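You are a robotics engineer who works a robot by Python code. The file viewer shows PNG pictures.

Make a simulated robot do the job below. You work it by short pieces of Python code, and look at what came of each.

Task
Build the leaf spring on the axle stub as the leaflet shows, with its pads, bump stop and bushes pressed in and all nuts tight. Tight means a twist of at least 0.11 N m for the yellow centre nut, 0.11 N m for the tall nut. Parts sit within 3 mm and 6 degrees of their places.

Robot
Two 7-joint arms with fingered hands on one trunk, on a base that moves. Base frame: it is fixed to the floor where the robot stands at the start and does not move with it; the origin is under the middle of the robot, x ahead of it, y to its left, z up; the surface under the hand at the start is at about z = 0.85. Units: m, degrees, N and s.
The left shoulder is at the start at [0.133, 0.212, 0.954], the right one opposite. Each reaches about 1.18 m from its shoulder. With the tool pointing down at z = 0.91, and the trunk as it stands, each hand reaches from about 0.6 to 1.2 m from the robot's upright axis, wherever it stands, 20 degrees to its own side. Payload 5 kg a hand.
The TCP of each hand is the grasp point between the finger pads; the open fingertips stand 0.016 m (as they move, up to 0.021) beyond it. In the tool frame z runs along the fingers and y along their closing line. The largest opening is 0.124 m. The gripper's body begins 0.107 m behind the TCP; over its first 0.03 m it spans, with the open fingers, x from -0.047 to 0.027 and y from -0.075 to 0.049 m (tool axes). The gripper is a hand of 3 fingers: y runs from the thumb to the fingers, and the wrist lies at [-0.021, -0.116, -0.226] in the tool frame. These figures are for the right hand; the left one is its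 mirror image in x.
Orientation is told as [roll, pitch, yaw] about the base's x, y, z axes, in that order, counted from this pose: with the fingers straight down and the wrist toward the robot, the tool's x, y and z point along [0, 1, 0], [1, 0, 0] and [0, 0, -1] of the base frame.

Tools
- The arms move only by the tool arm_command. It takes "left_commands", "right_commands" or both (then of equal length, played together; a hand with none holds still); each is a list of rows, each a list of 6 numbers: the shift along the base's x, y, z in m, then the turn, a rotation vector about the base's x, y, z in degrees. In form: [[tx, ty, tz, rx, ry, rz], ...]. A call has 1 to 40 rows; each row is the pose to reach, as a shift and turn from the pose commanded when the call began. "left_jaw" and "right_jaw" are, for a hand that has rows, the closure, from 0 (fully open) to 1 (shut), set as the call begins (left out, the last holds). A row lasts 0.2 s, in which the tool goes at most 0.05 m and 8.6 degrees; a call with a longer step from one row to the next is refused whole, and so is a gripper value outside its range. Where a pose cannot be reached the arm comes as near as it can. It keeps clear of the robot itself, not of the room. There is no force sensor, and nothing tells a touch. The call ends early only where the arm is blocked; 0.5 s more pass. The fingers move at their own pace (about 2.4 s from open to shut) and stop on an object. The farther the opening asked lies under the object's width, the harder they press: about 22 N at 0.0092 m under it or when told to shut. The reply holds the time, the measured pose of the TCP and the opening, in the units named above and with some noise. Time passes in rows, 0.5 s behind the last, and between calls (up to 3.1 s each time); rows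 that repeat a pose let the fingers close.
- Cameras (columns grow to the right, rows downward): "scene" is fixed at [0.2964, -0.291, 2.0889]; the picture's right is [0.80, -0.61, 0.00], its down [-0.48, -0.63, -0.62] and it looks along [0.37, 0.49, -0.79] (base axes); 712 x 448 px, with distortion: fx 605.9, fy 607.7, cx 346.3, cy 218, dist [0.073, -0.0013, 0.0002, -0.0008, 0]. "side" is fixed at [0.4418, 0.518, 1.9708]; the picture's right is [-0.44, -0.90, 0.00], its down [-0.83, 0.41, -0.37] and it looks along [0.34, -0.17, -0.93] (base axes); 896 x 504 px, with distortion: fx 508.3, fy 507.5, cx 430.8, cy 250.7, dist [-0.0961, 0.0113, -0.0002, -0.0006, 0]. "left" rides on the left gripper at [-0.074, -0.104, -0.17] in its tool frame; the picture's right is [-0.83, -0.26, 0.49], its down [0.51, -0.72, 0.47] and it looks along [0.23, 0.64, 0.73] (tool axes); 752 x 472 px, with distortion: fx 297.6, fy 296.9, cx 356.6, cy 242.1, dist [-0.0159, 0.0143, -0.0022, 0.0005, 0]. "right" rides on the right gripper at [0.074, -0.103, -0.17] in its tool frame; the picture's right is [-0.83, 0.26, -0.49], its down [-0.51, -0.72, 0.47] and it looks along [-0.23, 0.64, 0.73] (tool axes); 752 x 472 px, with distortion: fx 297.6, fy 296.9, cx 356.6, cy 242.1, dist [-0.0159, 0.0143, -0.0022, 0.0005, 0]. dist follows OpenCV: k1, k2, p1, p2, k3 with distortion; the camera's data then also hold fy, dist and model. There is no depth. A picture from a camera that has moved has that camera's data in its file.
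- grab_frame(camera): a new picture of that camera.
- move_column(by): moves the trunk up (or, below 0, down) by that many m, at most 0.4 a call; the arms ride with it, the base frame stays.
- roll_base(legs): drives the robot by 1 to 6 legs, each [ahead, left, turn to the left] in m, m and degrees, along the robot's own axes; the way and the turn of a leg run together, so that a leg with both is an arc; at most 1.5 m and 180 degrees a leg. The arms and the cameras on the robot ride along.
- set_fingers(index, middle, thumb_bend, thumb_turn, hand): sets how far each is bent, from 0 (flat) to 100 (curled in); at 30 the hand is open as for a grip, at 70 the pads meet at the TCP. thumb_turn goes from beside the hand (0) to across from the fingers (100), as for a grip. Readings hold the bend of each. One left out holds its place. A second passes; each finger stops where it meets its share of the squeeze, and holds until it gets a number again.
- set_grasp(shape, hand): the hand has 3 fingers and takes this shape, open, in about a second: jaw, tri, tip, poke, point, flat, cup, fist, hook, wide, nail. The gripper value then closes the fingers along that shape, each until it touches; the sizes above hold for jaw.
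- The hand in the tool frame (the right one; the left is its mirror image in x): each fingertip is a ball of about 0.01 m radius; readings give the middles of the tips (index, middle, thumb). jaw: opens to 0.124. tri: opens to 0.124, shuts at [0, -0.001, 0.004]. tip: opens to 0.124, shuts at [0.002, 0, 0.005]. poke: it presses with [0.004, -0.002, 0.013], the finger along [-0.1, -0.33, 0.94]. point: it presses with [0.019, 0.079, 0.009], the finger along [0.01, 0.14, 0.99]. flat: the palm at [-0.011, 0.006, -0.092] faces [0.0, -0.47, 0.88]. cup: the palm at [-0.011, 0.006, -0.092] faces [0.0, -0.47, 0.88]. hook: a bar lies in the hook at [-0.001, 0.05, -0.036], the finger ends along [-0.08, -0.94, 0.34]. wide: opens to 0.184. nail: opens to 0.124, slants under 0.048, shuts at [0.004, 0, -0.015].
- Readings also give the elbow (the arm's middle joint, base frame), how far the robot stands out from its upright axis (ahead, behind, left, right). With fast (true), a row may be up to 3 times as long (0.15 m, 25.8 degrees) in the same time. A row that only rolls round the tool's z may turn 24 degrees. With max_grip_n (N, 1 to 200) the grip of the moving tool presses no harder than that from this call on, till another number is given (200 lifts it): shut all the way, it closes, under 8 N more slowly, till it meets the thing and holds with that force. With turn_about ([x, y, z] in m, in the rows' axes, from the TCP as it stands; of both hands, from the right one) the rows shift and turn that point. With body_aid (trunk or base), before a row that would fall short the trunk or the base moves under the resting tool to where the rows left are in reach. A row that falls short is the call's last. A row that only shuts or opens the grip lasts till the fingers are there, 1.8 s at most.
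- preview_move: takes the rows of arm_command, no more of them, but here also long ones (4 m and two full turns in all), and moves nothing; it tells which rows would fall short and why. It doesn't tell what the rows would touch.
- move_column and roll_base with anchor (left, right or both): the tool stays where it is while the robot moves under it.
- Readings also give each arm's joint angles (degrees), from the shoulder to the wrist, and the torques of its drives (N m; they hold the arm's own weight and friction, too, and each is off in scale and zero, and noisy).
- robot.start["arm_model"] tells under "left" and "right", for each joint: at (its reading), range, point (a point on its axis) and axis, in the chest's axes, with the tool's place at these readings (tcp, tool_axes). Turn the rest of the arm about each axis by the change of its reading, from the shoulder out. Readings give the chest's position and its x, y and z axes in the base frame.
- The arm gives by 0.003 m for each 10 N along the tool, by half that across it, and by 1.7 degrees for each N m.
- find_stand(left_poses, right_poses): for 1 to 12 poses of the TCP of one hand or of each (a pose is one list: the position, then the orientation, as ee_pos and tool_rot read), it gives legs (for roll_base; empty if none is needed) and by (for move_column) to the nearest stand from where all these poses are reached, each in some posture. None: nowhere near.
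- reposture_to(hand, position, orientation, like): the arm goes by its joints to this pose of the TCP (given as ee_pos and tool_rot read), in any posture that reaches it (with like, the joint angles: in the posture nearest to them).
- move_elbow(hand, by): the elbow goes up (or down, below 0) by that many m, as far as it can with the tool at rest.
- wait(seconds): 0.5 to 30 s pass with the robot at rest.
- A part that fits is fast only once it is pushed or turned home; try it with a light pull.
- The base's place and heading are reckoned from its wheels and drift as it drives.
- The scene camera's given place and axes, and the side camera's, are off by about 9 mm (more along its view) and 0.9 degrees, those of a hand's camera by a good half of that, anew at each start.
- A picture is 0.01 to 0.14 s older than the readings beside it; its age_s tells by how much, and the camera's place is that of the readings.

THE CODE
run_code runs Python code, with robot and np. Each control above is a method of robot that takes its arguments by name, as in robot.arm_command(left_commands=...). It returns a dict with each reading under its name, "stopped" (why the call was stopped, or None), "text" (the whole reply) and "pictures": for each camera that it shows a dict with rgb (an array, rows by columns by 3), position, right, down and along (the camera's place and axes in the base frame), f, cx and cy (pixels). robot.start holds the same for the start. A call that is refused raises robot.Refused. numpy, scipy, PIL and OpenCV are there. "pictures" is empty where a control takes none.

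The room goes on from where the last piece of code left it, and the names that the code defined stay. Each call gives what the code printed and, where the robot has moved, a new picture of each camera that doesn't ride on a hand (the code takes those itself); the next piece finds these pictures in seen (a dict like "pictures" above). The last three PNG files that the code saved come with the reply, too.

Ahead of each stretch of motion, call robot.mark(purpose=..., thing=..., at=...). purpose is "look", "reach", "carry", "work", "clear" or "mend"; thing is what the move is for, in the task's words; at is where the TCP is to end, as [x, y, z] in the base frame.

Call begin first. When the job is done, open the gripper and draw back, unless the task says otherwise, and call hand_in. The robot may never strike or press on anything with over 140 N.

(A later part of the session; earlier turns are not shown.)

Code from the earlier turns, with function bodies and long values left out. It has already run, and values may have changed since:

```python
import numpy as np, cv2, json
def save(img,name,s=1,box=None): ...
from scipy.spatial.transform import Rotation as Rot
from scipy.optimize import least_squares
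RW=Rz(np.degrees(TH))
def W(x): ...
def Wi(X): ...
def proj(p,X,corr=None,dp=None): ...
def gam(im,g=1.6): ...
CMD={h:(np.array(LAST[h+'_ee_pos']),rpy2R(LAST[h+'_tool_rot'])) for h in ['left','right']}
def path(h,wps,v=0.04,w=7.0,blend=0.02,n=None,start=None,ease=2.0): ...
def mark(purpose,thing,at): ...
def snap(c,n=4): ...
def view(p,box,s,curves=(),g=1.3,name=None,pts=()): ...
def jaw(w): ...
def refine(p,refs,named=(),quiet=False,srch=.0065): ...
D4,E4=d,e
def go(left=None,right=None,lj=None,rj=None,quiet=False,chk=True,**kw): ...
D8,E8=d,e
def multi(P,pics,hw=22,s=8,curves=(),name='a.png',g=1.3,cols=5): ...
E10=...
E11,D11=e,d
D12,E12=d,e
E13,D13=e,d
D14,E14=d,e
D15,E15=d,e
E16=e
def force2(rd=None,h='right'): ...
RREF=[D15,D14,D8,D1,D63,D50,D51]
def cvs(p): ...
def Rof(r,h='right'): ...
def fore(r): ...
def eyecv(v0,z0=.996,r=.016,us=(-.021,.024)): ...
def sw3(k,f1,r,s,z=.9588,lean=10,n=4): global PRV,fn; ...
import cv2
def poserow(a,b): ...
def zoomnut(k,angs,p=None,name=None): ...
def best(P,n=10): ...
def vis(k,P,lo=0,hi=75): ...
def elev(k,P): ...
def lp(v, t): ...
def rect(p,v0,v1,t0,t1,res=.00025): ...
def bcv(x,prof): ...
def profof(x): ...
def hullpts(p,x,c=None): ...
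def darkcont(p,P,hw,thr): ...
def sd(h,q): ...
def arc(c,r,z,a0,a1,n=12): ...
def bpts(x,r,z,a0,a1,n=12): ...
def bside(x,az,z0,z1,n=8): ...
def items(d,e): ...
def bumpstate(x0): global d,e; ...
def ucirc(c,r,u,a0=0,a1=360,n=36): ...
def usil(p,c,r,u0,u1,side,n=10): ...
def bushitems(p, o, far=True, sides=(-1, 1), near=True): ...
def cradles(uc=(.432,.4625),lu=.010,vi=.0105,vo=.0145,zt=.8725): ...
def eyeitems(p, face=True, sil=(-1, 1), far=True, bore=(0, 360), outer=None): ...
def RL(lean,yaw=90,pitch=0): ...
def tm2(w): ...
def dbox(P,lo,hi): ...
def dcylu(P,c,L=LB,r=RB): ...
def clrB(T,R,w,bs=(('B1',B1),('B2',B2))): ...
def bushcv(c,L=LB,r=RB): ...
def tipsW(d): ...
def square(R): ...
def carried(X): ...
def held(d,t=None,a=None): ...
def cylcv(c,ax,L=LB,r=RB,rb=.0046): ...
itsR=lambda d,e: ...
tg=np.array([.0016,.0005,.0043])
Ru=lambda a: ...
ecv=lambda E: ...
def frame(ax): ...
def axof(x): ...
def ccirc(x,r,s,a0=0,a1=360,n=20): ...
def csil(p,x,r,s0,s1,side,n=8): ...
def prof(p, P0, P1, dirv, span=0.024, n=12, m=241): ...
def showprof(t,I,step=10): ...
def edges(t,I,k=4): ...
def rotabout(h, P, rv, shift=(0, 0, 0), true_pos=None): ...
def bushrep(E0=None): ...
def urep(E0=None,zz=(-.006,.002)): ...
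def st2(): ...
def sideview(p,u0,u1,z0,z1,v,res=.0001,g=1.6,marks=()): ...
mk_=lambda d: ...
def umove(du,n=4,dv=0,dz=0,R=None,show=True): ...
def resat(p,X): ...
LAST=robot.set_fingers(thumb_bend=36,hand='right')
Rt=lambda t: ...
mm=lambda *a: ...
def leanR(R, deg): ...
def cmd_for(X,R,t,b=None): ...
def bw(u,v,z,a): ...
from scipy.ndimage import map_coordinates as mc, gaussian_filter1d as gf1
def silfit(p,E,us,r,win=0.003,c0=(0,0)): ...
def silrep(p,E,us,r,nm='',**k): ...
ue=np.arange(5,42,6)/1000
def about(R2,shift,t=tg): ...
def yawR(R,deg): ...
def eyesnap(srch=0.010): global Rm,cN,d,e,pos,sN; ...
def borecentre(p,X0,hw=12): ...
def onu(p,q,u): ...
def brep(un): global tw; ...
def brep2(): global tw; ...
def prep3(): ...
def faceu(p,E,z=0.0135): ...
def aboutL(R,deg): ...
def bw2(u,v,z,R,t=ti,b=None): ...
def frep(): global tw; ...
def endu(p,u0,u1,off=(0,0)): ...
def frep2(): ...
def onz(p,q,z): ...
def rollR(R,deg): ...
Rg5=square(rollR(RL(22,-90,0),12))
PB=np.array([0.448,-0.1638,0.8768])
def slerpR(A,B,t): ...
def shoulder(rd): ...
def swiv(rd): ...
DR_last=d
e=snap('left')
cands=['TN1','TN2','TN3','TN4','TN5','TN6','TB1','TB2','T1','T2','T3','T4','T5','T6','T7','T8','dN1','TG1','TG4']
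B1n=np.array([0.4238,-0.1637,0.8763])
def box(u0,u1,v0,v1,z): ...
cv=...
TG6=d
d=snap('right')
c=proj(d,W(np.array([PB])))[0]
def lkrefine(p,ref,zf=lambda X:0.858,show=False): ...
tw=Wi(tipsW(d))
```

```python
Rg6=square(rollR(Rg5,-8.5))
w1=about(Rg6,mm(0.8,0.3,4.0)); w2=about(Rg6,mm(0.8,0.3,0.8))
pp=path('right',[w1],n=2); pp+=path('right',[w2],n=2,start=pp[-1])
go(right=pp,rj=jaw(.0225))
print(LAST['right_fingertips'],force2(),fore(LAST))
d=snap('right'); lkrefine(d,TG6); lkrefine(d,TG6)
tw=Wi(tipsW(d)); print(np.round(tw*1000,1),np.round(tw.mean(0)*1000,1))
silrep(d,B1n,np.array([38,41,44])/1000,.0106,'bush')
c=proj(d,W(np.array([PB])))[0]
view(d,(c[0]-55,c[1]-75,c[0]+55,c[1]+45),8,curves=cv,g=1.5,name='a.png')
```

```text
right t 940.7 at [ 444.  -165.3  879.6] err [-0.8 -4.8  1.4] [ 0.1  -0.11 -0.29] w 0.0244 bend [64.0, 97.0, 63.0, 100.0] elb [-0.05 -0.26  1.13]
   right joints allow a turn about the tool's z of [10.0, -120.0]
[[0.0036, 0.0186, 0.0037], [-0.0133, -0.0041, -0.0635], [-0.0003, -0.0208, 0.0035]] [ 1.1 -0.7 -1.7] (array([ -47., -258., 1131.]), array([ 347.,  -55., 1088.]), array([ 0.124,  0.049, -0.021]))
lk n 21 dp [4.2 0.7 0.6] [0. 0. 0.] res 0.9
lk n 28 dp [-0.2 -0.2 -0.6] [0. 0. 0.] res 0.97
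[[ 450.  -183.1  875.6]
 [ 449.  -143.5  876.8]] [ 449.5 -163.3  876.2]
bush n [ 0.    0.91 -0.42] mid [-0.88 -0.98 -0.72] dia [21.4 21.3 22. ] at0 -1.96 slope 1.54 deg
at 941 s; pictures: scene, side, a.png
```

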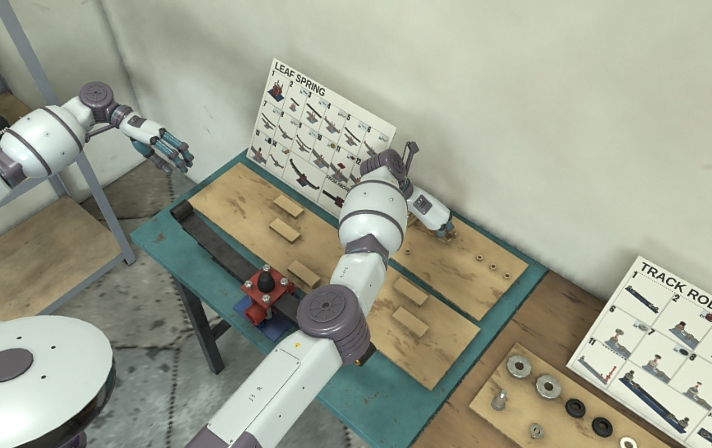

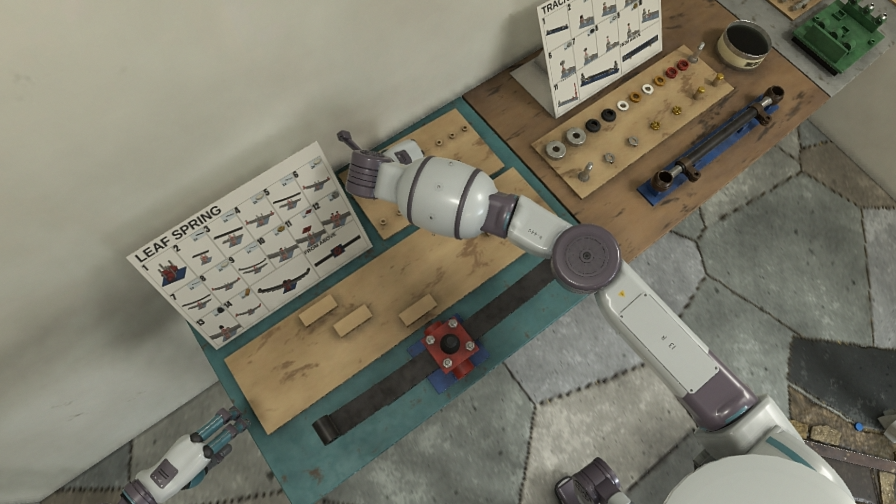

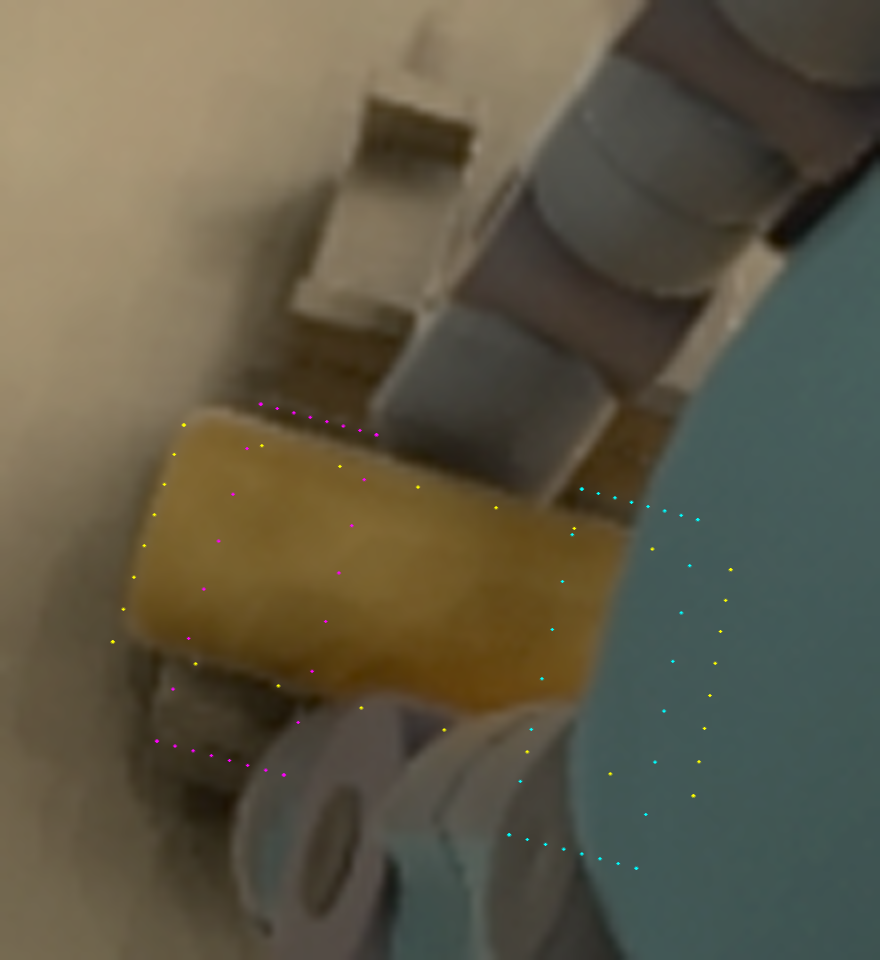

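```python
go(right=[CMD['right']]*3,rj=jaw(.009),max_grip_n=200)
ft=np.array(LAST['right_fingertips']); print(ft,np.linalg.norm(ft[0]-ft[2]),force2())
if LAST['right_gripper_width']>0.0145:
    mark('carry','left bush',(-0.03,0.281,0.996))
    go(right=path('right',[about(Rg6,mm(-2,0,8)),about(Rg6,mm(-5,-1,22))],n=4))
    ft=np.array(LAST['right_fingertips']); print(ft,np.linalg.norm(ft[0]-ft[2]),force2())
d=snap('right'); lkrefine(d,TG6); lkrefine(d,TG6)
tw=Wi(tipsW(d)); print(np.round(tw*1000,1),np.round(tw.mean(0)*1000,1))
c=proj(d,W(np.array([tw.mean(0)])))[0]
view(d,(c[0]-55,c[1]-60,c[0]+55,c[1]+60),8,g=1.5,name='a.png')
```

```text
right t 942.1 at [ 444.2 -165.3  879.2] err [-0.6 -4.9  1. ] [ 0.1  -0.11 -0.39] w 0.0221 bend [65.0, 100.0, 63.0, 100.0] elb [-0.05 -0.26  1.13]
   right joints allow a turn about the tool's z of [10.0, -120.0]
[[ 0.0034  0.0174  0.0045]
 [-0.013  -0.003  -0.0708]
 [-0.0003 -0.0194  0.003 ]] 0.0370159425113018 [ 1.8  0.7 -1.2]
right t 943.3 at [ 438.7 -163.   899.7] err [-1.1 -1.6 -0.5] [ 0.1  -0.11 -0.29] w 0.0204 bend [65.0, 100.0, 64.0, 100.0] elb [-0.05 -0.26  1.15]
   right joints allow a turn about the tool's z of [10.0, -120.0]
[[ 0.0034  0.0174  0.0045]
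 [-0.0132 -0.0033 -0.0719]
 [ 0.0003 -0.0182  0.0035]] 0.03574870627029739 [0.6 0.3 1.3]
lk n 20 dp [ 4.1  0.3 -0. ] [0. 0. 0.] res 0.68
lk n 31 dp [ 0.2 -0.4 -0.3] [0. 0. 0.] res 0.7
[[ 446.1 -180.5  896.1]
 [ 445.2 -144.8  898. ]] [ 445.7 -162.7  897.1]
at 943 s; pictures: scene, side, a.png
```

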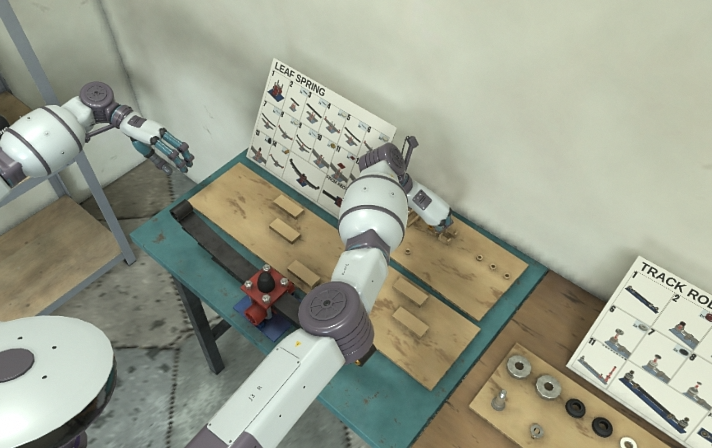

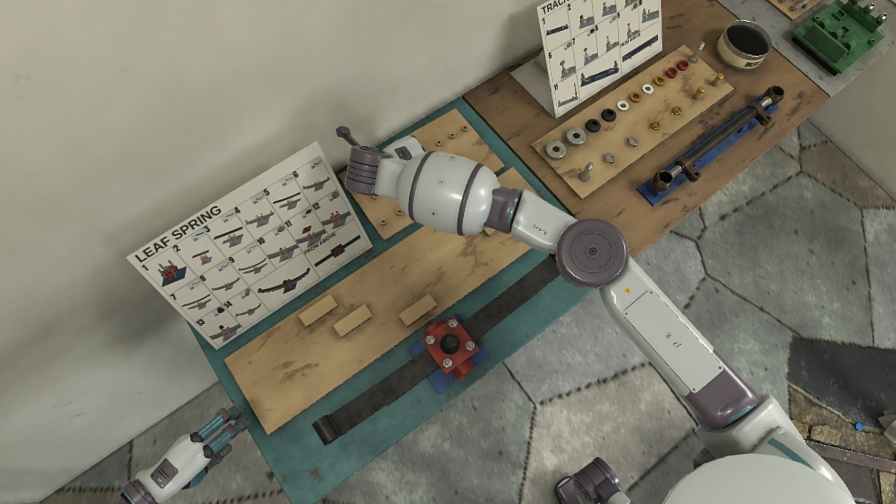

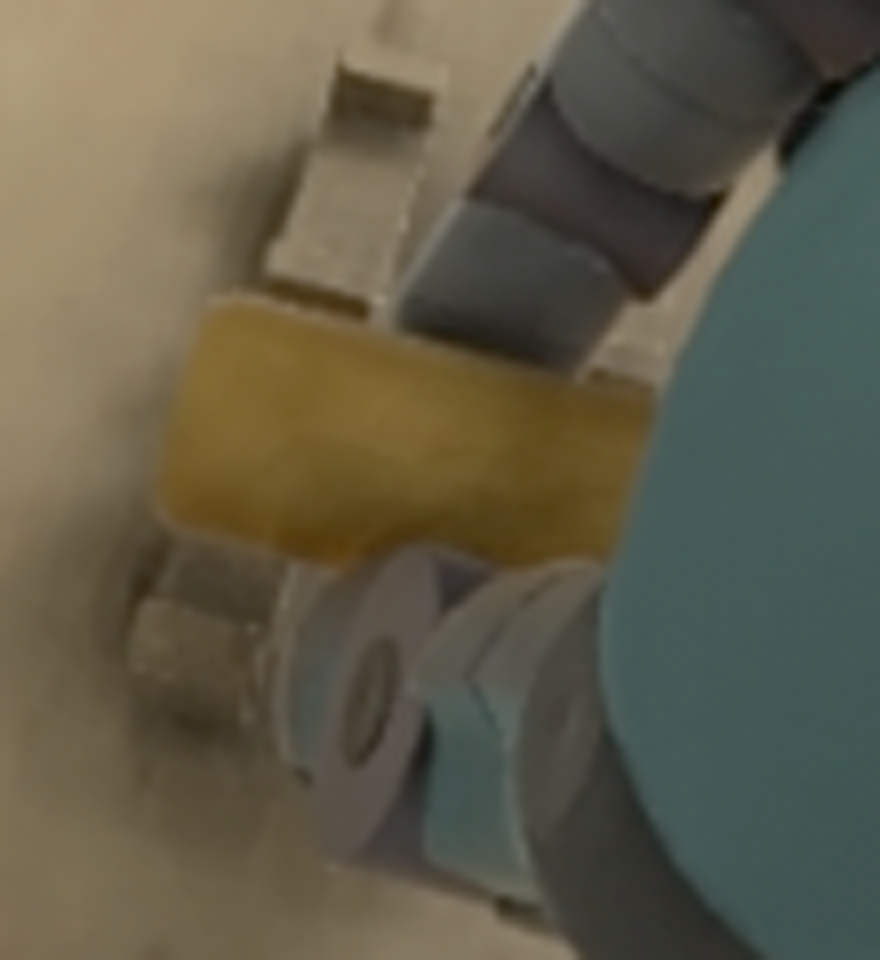

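```python
TG7=d
EL0=snap('left'); refine(EL0,[E16,E15,E14,E8,E4,E13,E12,E11,E10],srch=0.01)
sN=snap('side'); cN=snap('scene')
EyL=np.array([-0.020,0.281,0.992])
def sidev(p,E,u0,u1,z0,z1,marks=(),res=0.0001):
    U,Z=np.meshgrid(np.arange(u1,u0,-res),np.arange(z1,z0,-res))
    uv=proj(p,W(np.c_[U.ravel()+E[0],np.full(U.size,E[1]),Z.ravel()+E[2]])).reshape(U.shape+(2,)).astype(np.float32)
    im=cv2.remap(np.clip(gam(p['rgb'],1.6),0,255).astype(np.uint8),uv[...,0],uv[...,1],cv2.INTER_LANCZOS4)
    for u in np.arange(np.ceil(u0*100)/100,u1,0.01):
        x=int((u1-u)/res); cv2.line(im,(x,0),(x,12),(255,255,0),1); cv2.putText(im,'%d'%round(u*1000),(x-10,28),0,.45,(255,255,0),1)
    for z in np.arange(np.ceil(z0*100)/100,z1,0.01):
        y=int((z1-z)/res); cv2.line(im,(0,y),(12,y),(255,255,0),1); cv2.putText(im,'%d'%round(z*1000),(14,y+4),0,.45,(255,255,0),1)
    for X in marks: cv2.circle(im,(int((u1-X[0])/res),int((z1-X[2])/res)),85,(0,255,255),1)
    return im
save(sidev(EL0,EyL,-.06,.07,-.035,.035),'s.png')
print([ (round(x[1]*1000,1),round(x[2]*1000,1)) for x in silfit(EL0,EyL,ue,.0162,win=.004)], faceu(EL0,EyL,z=0.011))
silrep(sN,EyL,ue[:4],.0162,'side eyeL',win=.003); silrep(cN,EyL,ue[:6],.0162,'scene eyeL',win=.003)
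print(Wi(np.array(EL0['position'])))
```

```text
left refined n 12 / 13 dp [ 0.1  3.  -2.2] [ 0.03 -0.05 -0.12] med res 0.15
[(np.float64(16.1), np.float64(-18.1)), (np.float64(16.4), np.float64(-17.6)), (np.float64(15.8), np.float64(-17.8)), (np.float64(15.9), np.float64(-17.8)), (np.float64(14.8), np.float64(-17.8)), (np.float64(14.9), np.float64(-17.5)), (np.float64(16.2), np.float64(-18.5))] -4.755367298068397
side eyeL n [0.   0.99 0.14] mid [0.99 1.03 0.87 1.09] dia [32.8 33.  33.1 32.9] at0 0.96 slope 0.15 deg
scene eyeL n [0.   0.77 0.64] mid [-1.18 -1.24 -1.22 -1.29 -0.98 -1.36] dia [33.9 34.  33.6 33.9 33.2 33.7] at0 -1.19 slope -0.06 deg
[-0.0175  0.6005  1.0288]
at 943 s; pictures: s.png
```

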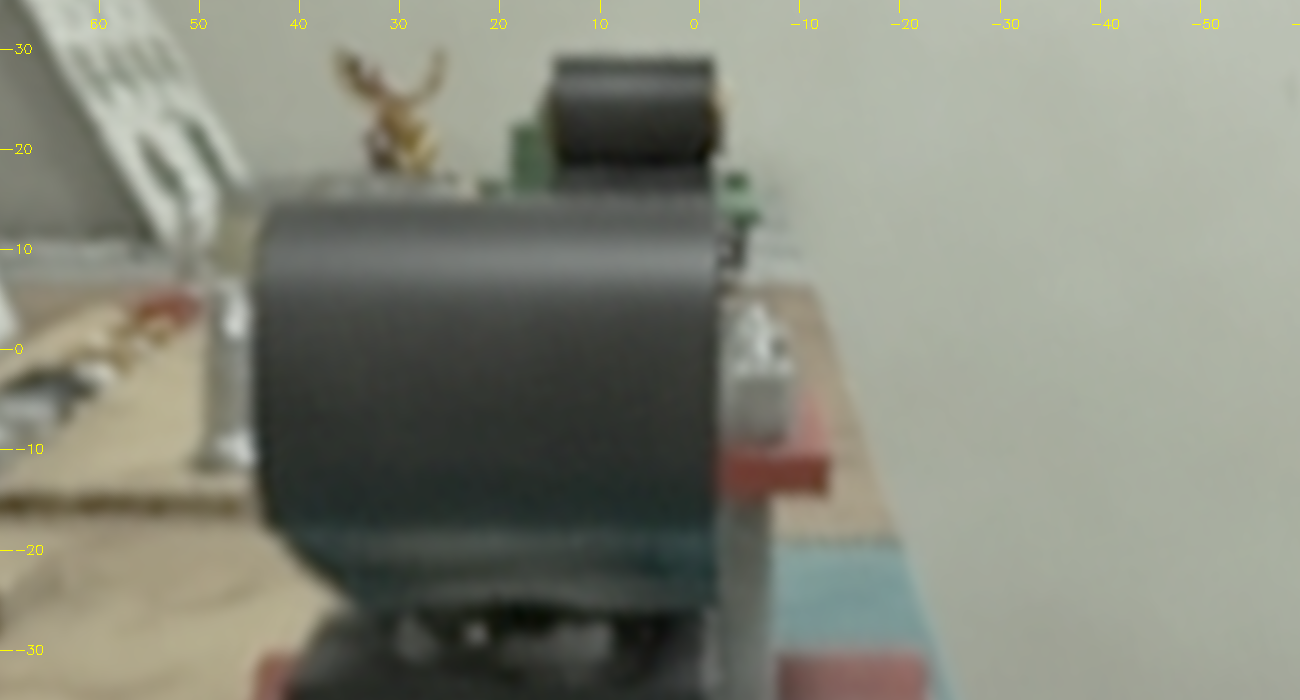

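```python
EyL=np.array([-0.0218,0.282,0.9911])
Ri=rollR(yawR(Rg6,180),14); print(np.round(RW.T@Ri,3))
def Rc_(t): return rollR(yawR(Rg6,180*t),14*t*t)
c0=Wi(CMD['right'][0]); bL=mm(-3,-7,0)
end=cmd_for(EyL+mm(-41,0,1),Ri,tg,bL)
mark('carry','left bush',tuple(end+mm(30,0,0)))
wps=[(c0+mm(-25,-5,35),Rc_(0.02)),(np.array([0.33,-0.16,1.0]),Rc_(0.22)),(np.array([0.17,-0.03,1.06]),Rc_(0.5)),(np.array([0.0,0.17,1.07]),Rc_(0.8)),(end+mm(-6,-12,45),Rc_(0.97)),(end,Ri)]
pp=path('right',wps,v=0.04,w=7.0); print(len(pp))
go(right=pp)
def lrep():
    global d,e,sN,cN,tw
    ft=np.array(LAST['right_fingertips']); print('tipdist %.1f'%(1000*np.linalg.norm(ft[0]-ft[2])),'F',force2())
    d=snap('right'); refine(d,RREF+LREF,srch=0.012)
    e=snap('left'); refine(e,[EL0],quiet=True); sN=snap('side'); cN=snap('scene')
    tw=Wi(tipsW(d))-EyL; print('tips',np.round(tw*1000,1).tolist(),'mid',np.round(tw.mean(0)*1000,1))
    save(sidev(e,EyL,-.075,.065,-.03,.035,marks=tw),'s.png')
    c=proj(d,W(np.array([EyL+mm(-10,0,0)])))[0]
    view(d,(c[0]-80,c[1]-55,c[0]+80,c[1]+55),6,g=1.6,name='a.png')
LREF=[DR_last]
lrep(); print(fore(LAST))
```

```text
[[-0.925  0.062 -0.374]
 [-0.012  0.981  0.192]
 [ 0.379  0.182 -0.907]]
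29
right t 949.6 at [-59.4 284.4 996.4] err [-2.6 -3.3  1.1] [ 0.23  0.21 -0.09] w 0.0176 bend [66.0, 100.0, 64.0, 100.0] elb [-0.05 -0.3   1.09]
   right joints allow a turn about the tool's z of [190.0, -130.0]
tipdist 35.3 F [-0.4  0.4  1.2]
refine: no landmarks
tips [[-40.9, 20.2, 5.0], [-41.3, -14.7, -0.3]] mid [-41.1   2.8   2.3]
(array([ -49., -300., 1090.]), array([  38.,  127., 1171.]), array([ 0.083,  0.   , -0.021]))
at 950 s; pictures: scene, side, s.png, a.png
```

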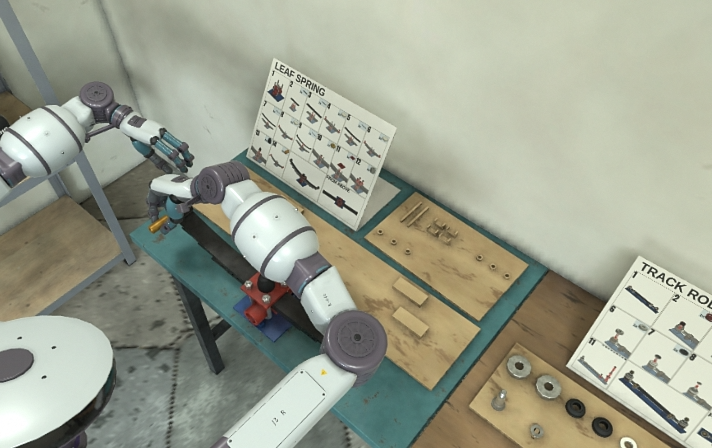

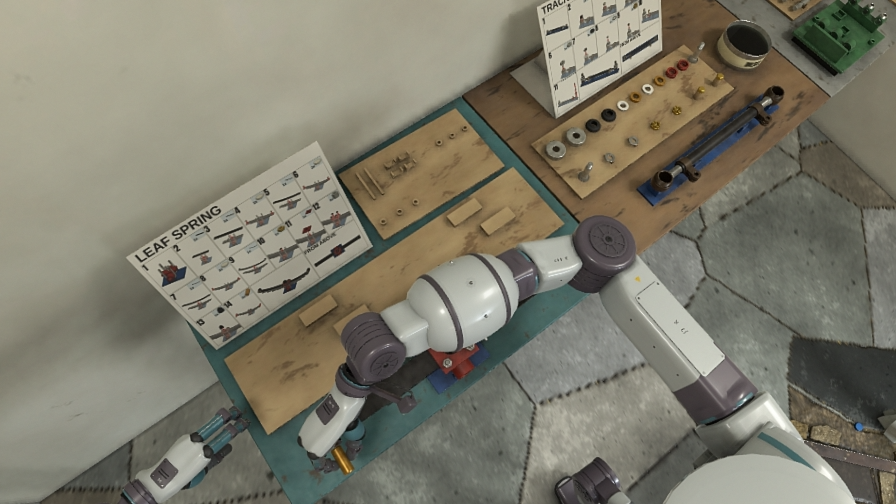

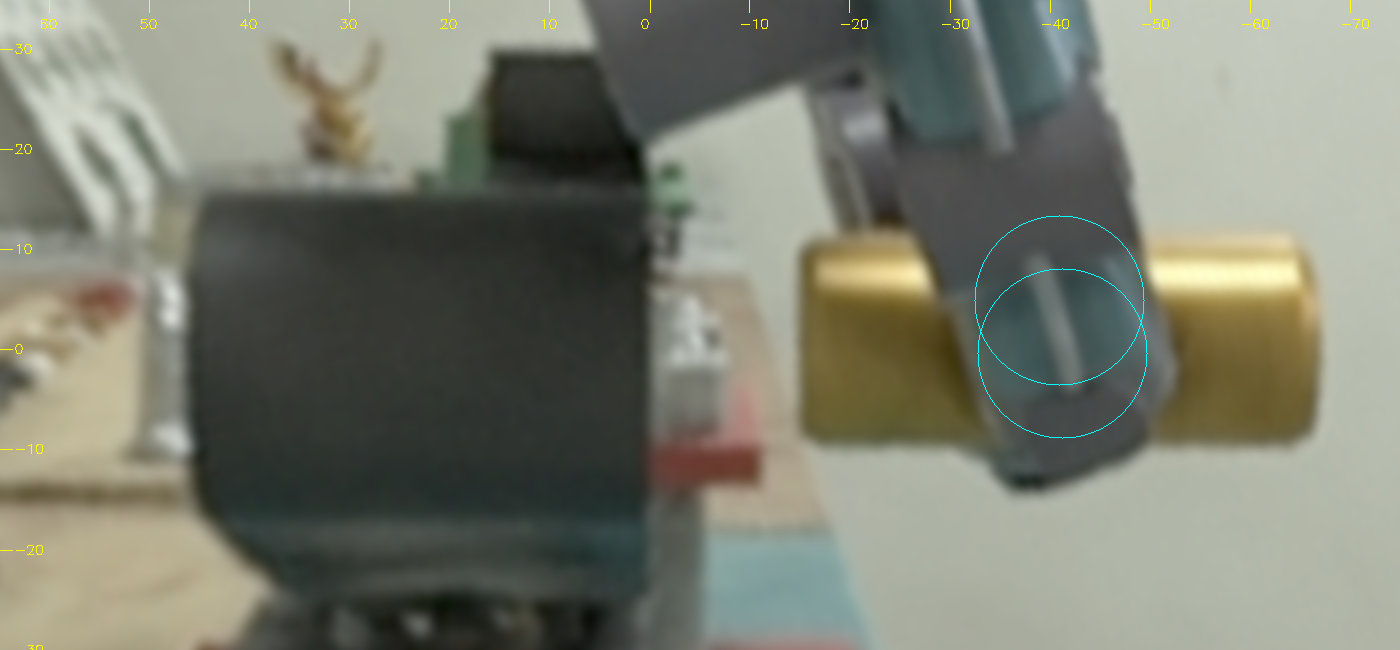

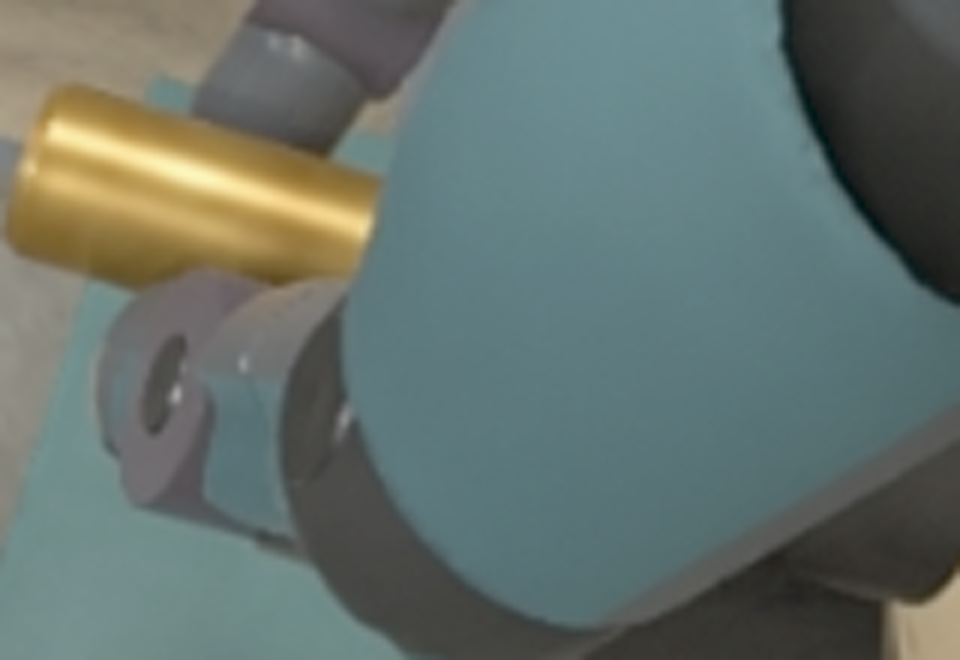

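```python
LAST=robot.move_elbow(hand='right',by=0.07); print(LAST['stopped'],fore(LAST))
lrep()
um=tw.mean(0)[0]*1000
silrep(e,EyL,np.array([-63,-60,-57,-24,-21,-18.5])/1000,.0106,'left bush')
silrep(sN,EyL,np.array([-63,-60,-57,-54,-51,-48,-45,-42,-39,-36,-33])/1000,.0106,'side bush',win=.004)
silrep(cN,EyL,np.array([-63,-60,-57,-54,-51,-48,-45,-42,-39,-36,-33])/1000,.0106,'scene bush',win=.004)
multi(EyL+mm(-30,0,0),[sN,cN],hw=30,s=10,name='b.png')
```

```text
None (array([ -50., -306., 1160.]), array([  38.,  128., 1171.]), array([ 0.15 ,  0.04 , -0.021]))
tipdist 34.1 F [-0.1 -0.1  0.6]
refine: no landmarks
tips [[-41.3, 20.8, 4.6], [-41.3, -12.9, -0.6]] mid [-41.3   3.9   2. ]
left bush n [-0.   -0.12  0.99] mid [-0.71 -1.08 -1.18 -0.29 -0.41 -1.06] dia [18.9 18.8 18.5 20.2 20.1 18.6] at0 -0.44 slope 0.50 deg
side bush n [0.   0.99 0.14] mid [ 0.66  0.62  0.5   0.59  0.01  0.28  0.35  0.42  0.09  0.31 -0.84] dia [16.1 16.  16.  15.6 16.7 15.9 15.8 15.6 16.2 15.4 17.4] at0 -1.18 slope -1.73 deg
scene bush n [0.   0.77 0.64] mid [ 2.83  1.37  1.27  1.38  1.3   1.25  1.26 -0.28 -0.48  0.35  1.01] dia [20.4 17.5 17.4 17.8 17.6 17.2 17.1 20.3 20.3 18.7 17.3] at0 -2.14 slope -3.78 deg
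at 951 s; pictures: scene, side, s.png, a.png, b.png
```

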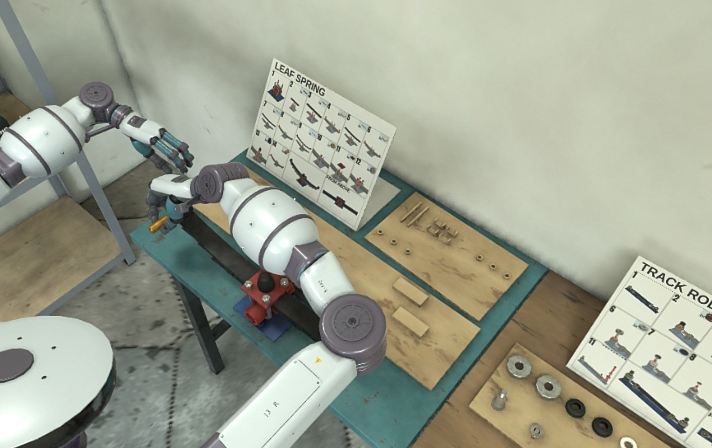

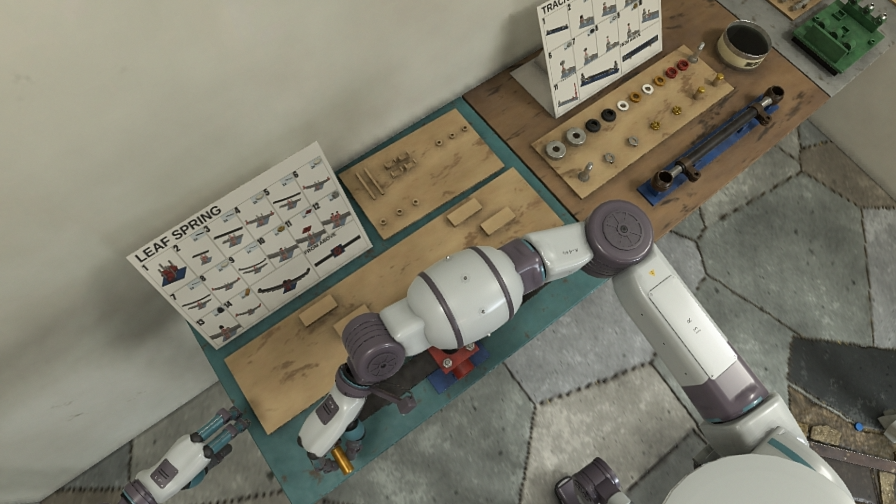

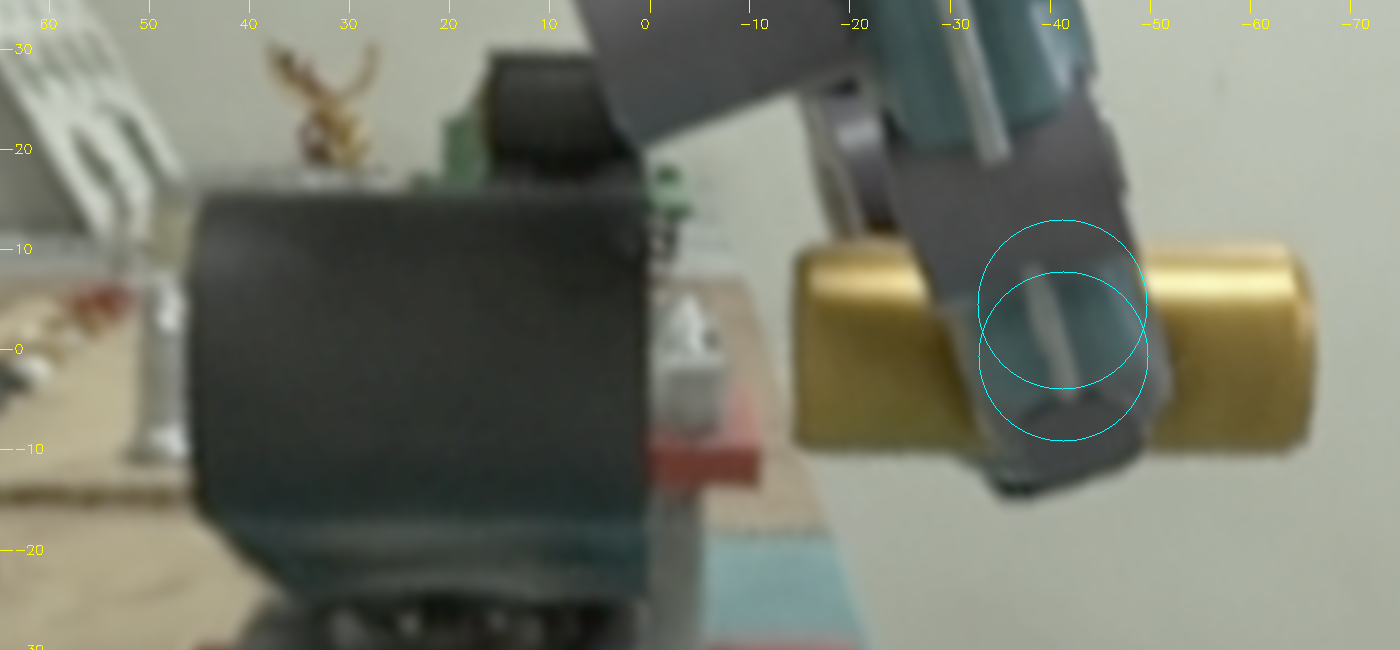

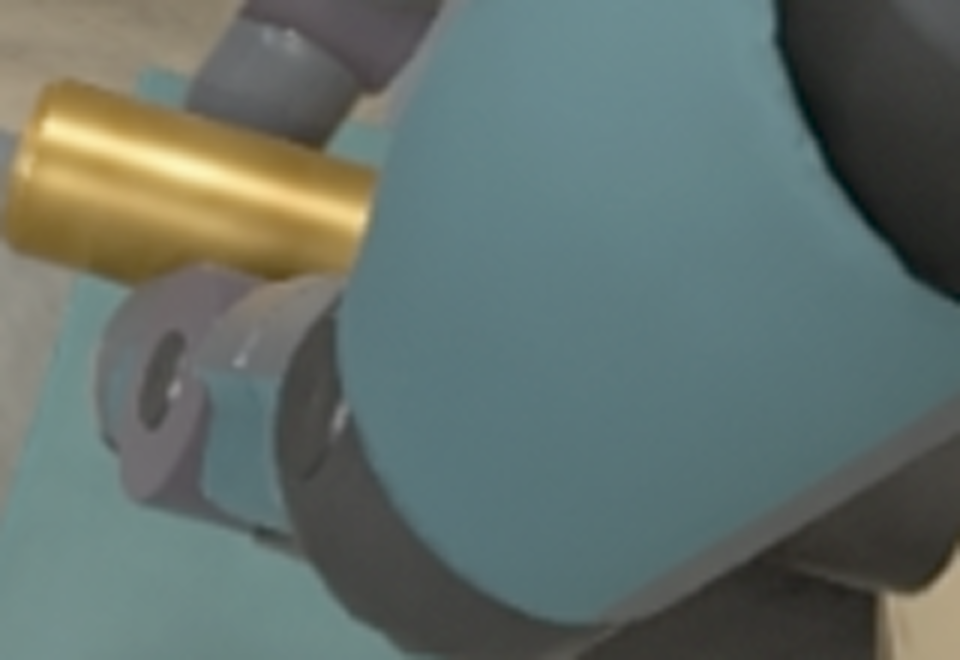

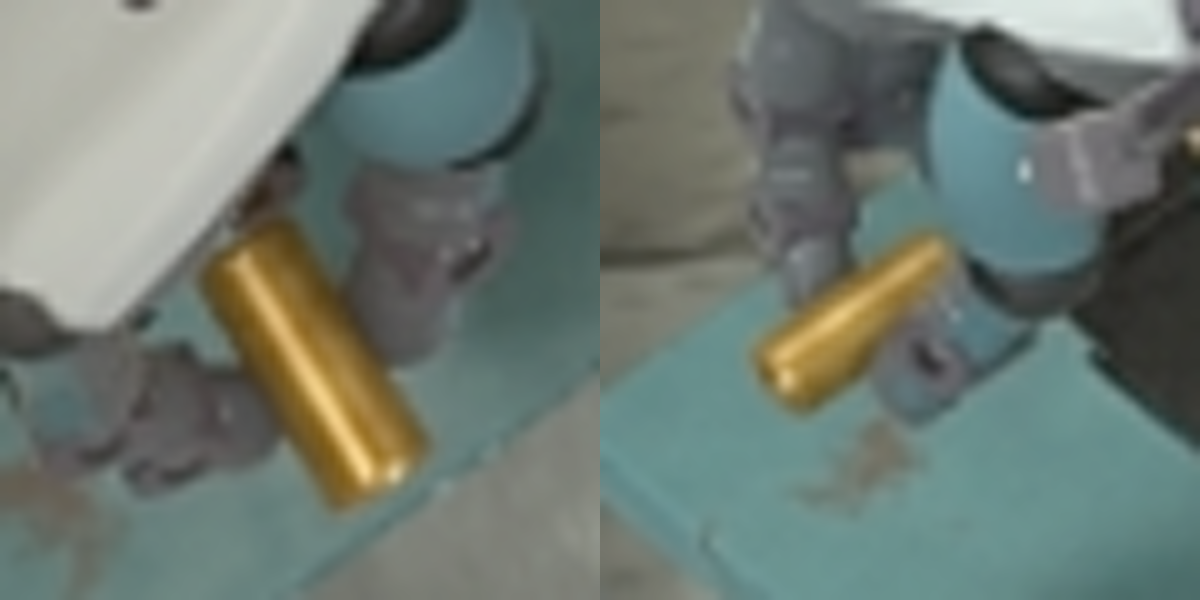

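```python
def yelmid(p,E,us,half=0.017):
    C=Wi(np.array(p['position'])); out=[]
    for u in us:
        X=E+np.array([u,0,0]); w=X-C; w[0]=0; w/=np.linalg.norm(w); n=np.array([0,-w[2],w[1]])
        if (abs(n[2])>abs(n[1]) and n[2]<0) or (abs(n[1])>=abs(n[2]) and n[1]<0): n=-n
        t=np.arange(-half,half,0.0001); uv=proj(p,W(X+np.outer(t,n))).astype(np.float32)
        I=cv2.remap(p['rgb'].astype(np.float32),uv[None,:,0],uv[None,:,1],cv2.INTER_CUBIC)[0]
        y=(I[:,0]+0.3*I[:,1]-1.3*I[:,2])/(I.sum(1)+1); ys=gf1(y,2); top=np.percentile(ys[90:-90],75)
        lo0=ys[:15].mean(); lo1=ys[-15:].mean()
        a=t[np.argmax(ys>(top+lo0)/2)]; b=t[len(t)-1-np.argmax(ys[::-1]>(top+lo1)/2)]
        out.append((u,(a+b)/2,b-a))
    o=np.array(out)*1000; k=np.polyfit(o[:,0],o[:,1],1)
    print('n',np.round(n,2),'mid',np.round(o[:,1],1),'dia',np.round(o[:,2],1),'at0 %.2f slope %.2f'%(k[1],np.degrees(k[0]))); return k
yelmid(sN,EyL,np.arange(-62,-18,5)/1000); yelmid(e,EyL,np.array([-62,-59,-56,-24,-21,-18])/1000)
```

```text
n [0.   0.99 0.14] mid [4.9 4.8 4.9 4.5 4.5 4.3 4.2 4.3 4.4] dia [19.2 19.4 19.2 20.1 20.2 20.1 20.7 19.1 19.3] at0 3.91 slope -0.89
n [-0.   -0.12  0.99] mid [-0.3 -0.2 -0.1  1.7  0.4  0.2] dia [18.7 18.8 18.8 21.9 19.4 19.1] at0 1.25 slope 1.35
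at 951 s; pictures: none, as the robot has not moved
```

```python
Ri1=yawR(Ri,0.9)
go(right=path('right',[about(Ri1,mm(6,-4,-1.1)),about(Ri1,mm(11.5,-4,-1.1))],n=4))
lrep(); print(fore(LAST))
um=tw.mean(0)[0]*1000
yelmid(sN,EyL,np.arange(um-21,um+14,5)/1000);
silrep(e,EyL,np.array([um-22,um-19,um-16,um+17,um+20,um+22.5])/1000,.0106,'left bush')
```

```text
right t 951.7 at [-48.9 280.7 993.9] err [-3.6 -3.  -0.3] [ 0.13  0.12 -0.4 ] w 0.0175 bend [66.0, 100.0, 64.0, 100.0] elb [-0.05 -0.31  1.15]
   right joints allow a turn about the tool's z of [120.0, -120.0]
tipdist 34.1 F [-0.3  0.2  1.2]
refine: no landmarks
tips [[-28.8, 16.3, 1.7], [-28.5, -17.3, -3.6]] mid [-28.6  -0.5  -1. ]
(array([ -48., -308., 1152.]), array([  50.,  124., 1169.]), array([ 0.143,  0.04 , -0.021]))
n [0.   0.99 0.14] mid [-0.1 -0.1 -0.2 -0.4 -0.6 -0.4 -0.5] dia [19.6 19.4 19.4 20.6 20.3 20.4 19.4] at0 -0.85 slope -0.88
left bush n [-0.   -0.12  0.99] mid [-1.25 -1.28 -1.15 -0.69 -1.48 -2.08] dia [19.7 20.2 20.5 21.2 23.2 21.9] at0 -1.50 slope -0.37 deg
at 952 s; pictures: scene, side, s.png, a.png
```

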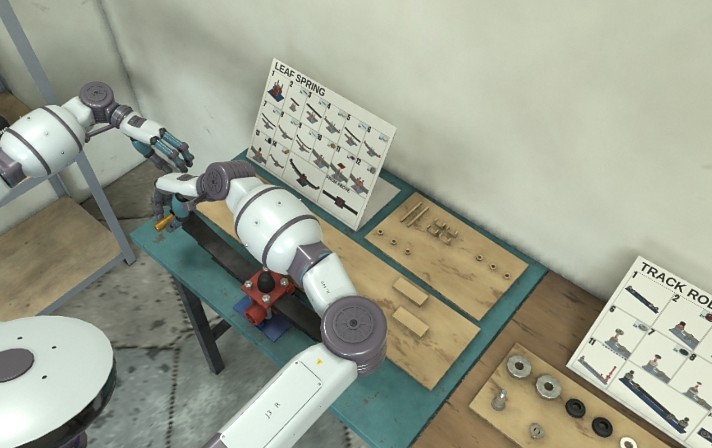

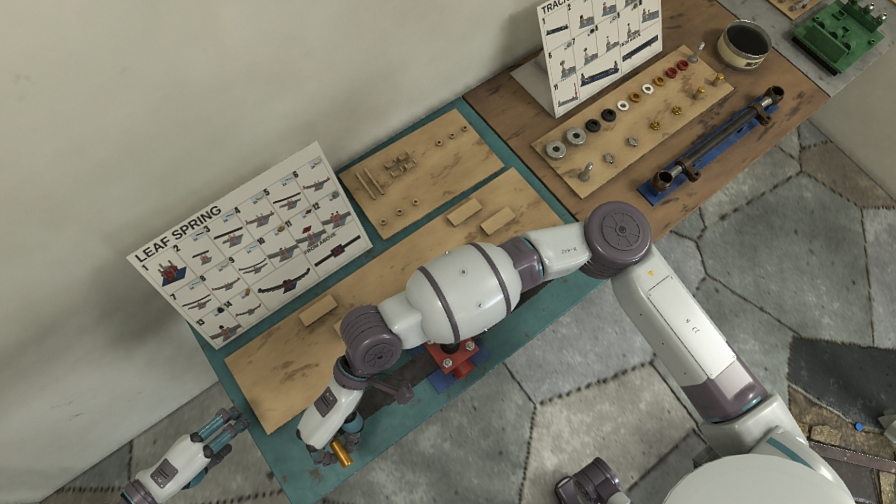

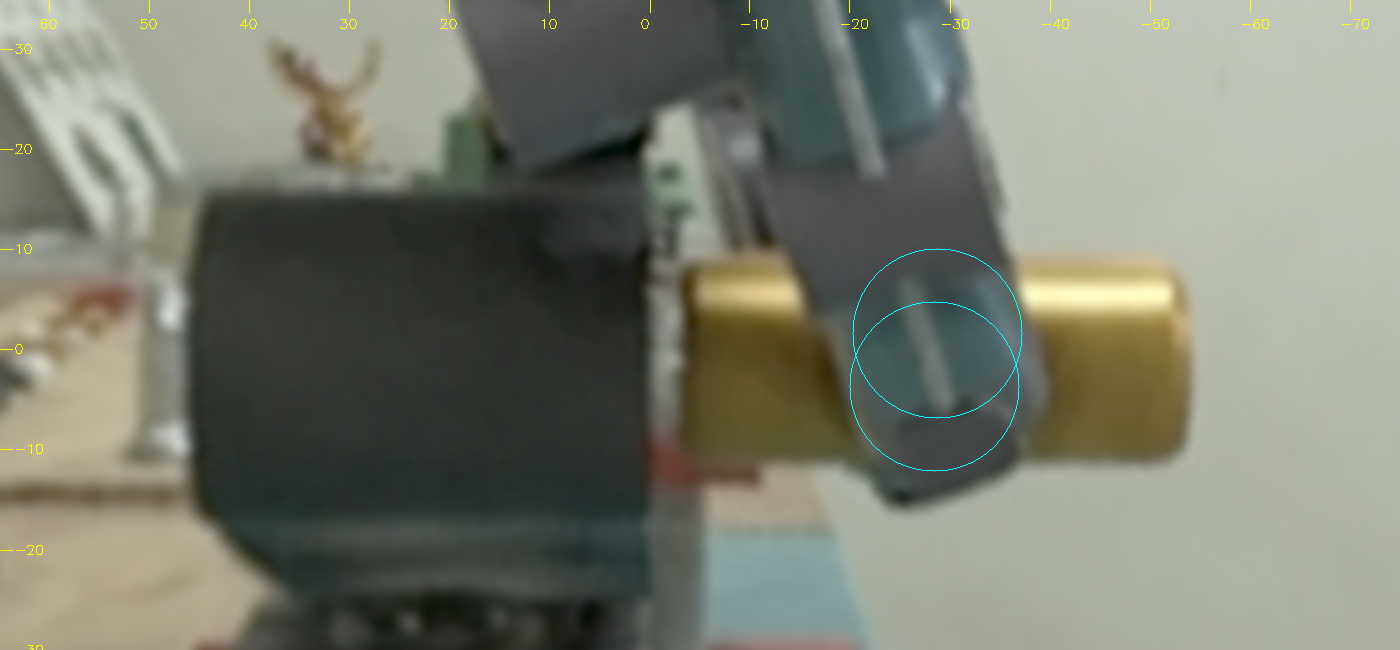

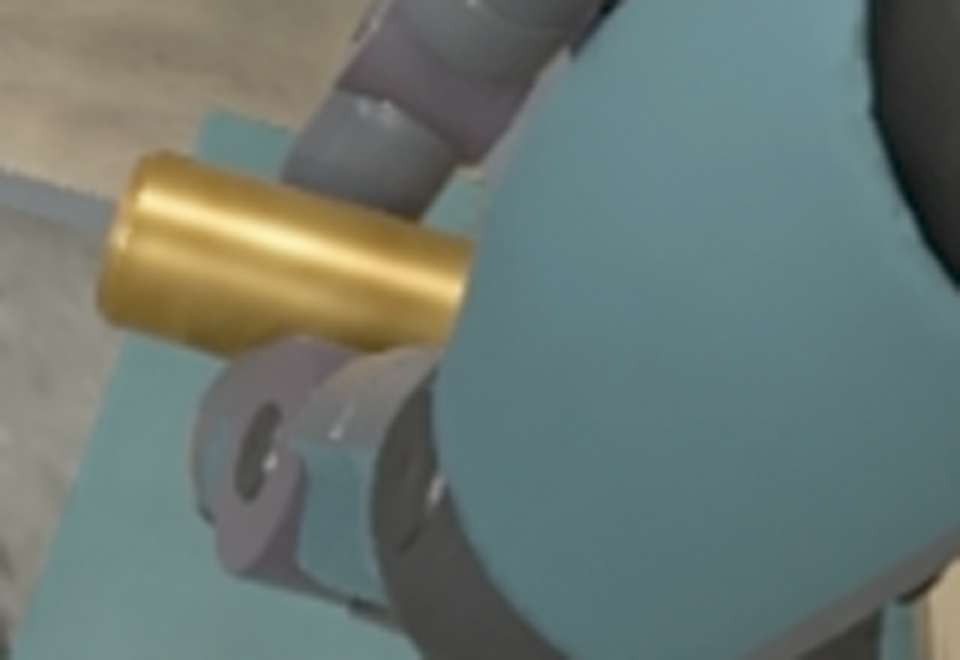

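```python
mark('work','left bush',tuple(Wi(CMD['right'][0])+mm(19,0,0)))
pp=path('right',[about(Ri1,mm(1.5,0.6,0.4))],n=1); pp+=path('right',[about(Ri1,mm(10.5,0.6,0.4))],n=5,start=pp[-1])
go(right=pp)
lrep(); print(fore(LAST))
um=tw.mean(0)[0]*1000
yelmid(sN,EyL,np.arange(um-21,um+5,5)/1000);
silrep(e,EyL,np.array([um-22,um-19,um-16])/1000,.0106,'left bush')
```

```text
right t 953.4 at [-36.6 281.  995.3] err [-1.9 -3.3  0.7] [ 0.13  0.12 -0.4 ] w 0.0187 bend [67.0, 100.0, 64.0, 100.0] elb [-0.05 -0.31  1.15]
   right joints allow a turn about the tool's z of [120.0, -110.0]
tipdist 33.5 F [-0.2  0.2  1.1]
right refined n 2 / 2 dp [-0.3 -2.6  0.1] [-0.04 -0.01 -0.07] med res 0.4
tips [[-19.7, 12.1, 3.5], [-17.7, -20.6, -3.4]] mid [-18.7  -4.3   0.1]
(array([ -47., -305., 1148.]), array([  62.,  124., 1171.]), array([ 0.139,  0.03 , -0.021]))
n [0.   0.99 0.14] mid [-1.8 -2.3 -2.1 -1.8 -1.8 -1.5] dia [17.5 19.6 19.5 19.7 20.9 20.3] at0 -1.31 slope 1.13
left bush n [-0.   -0.12  0.99] mid [-0.8  -0.87 -0.88] dia [18.7 20.2 20.3] at0 -1.30 slope -0.69 deg
at 953 s; pictures: scene, side, s.png, a.png
```

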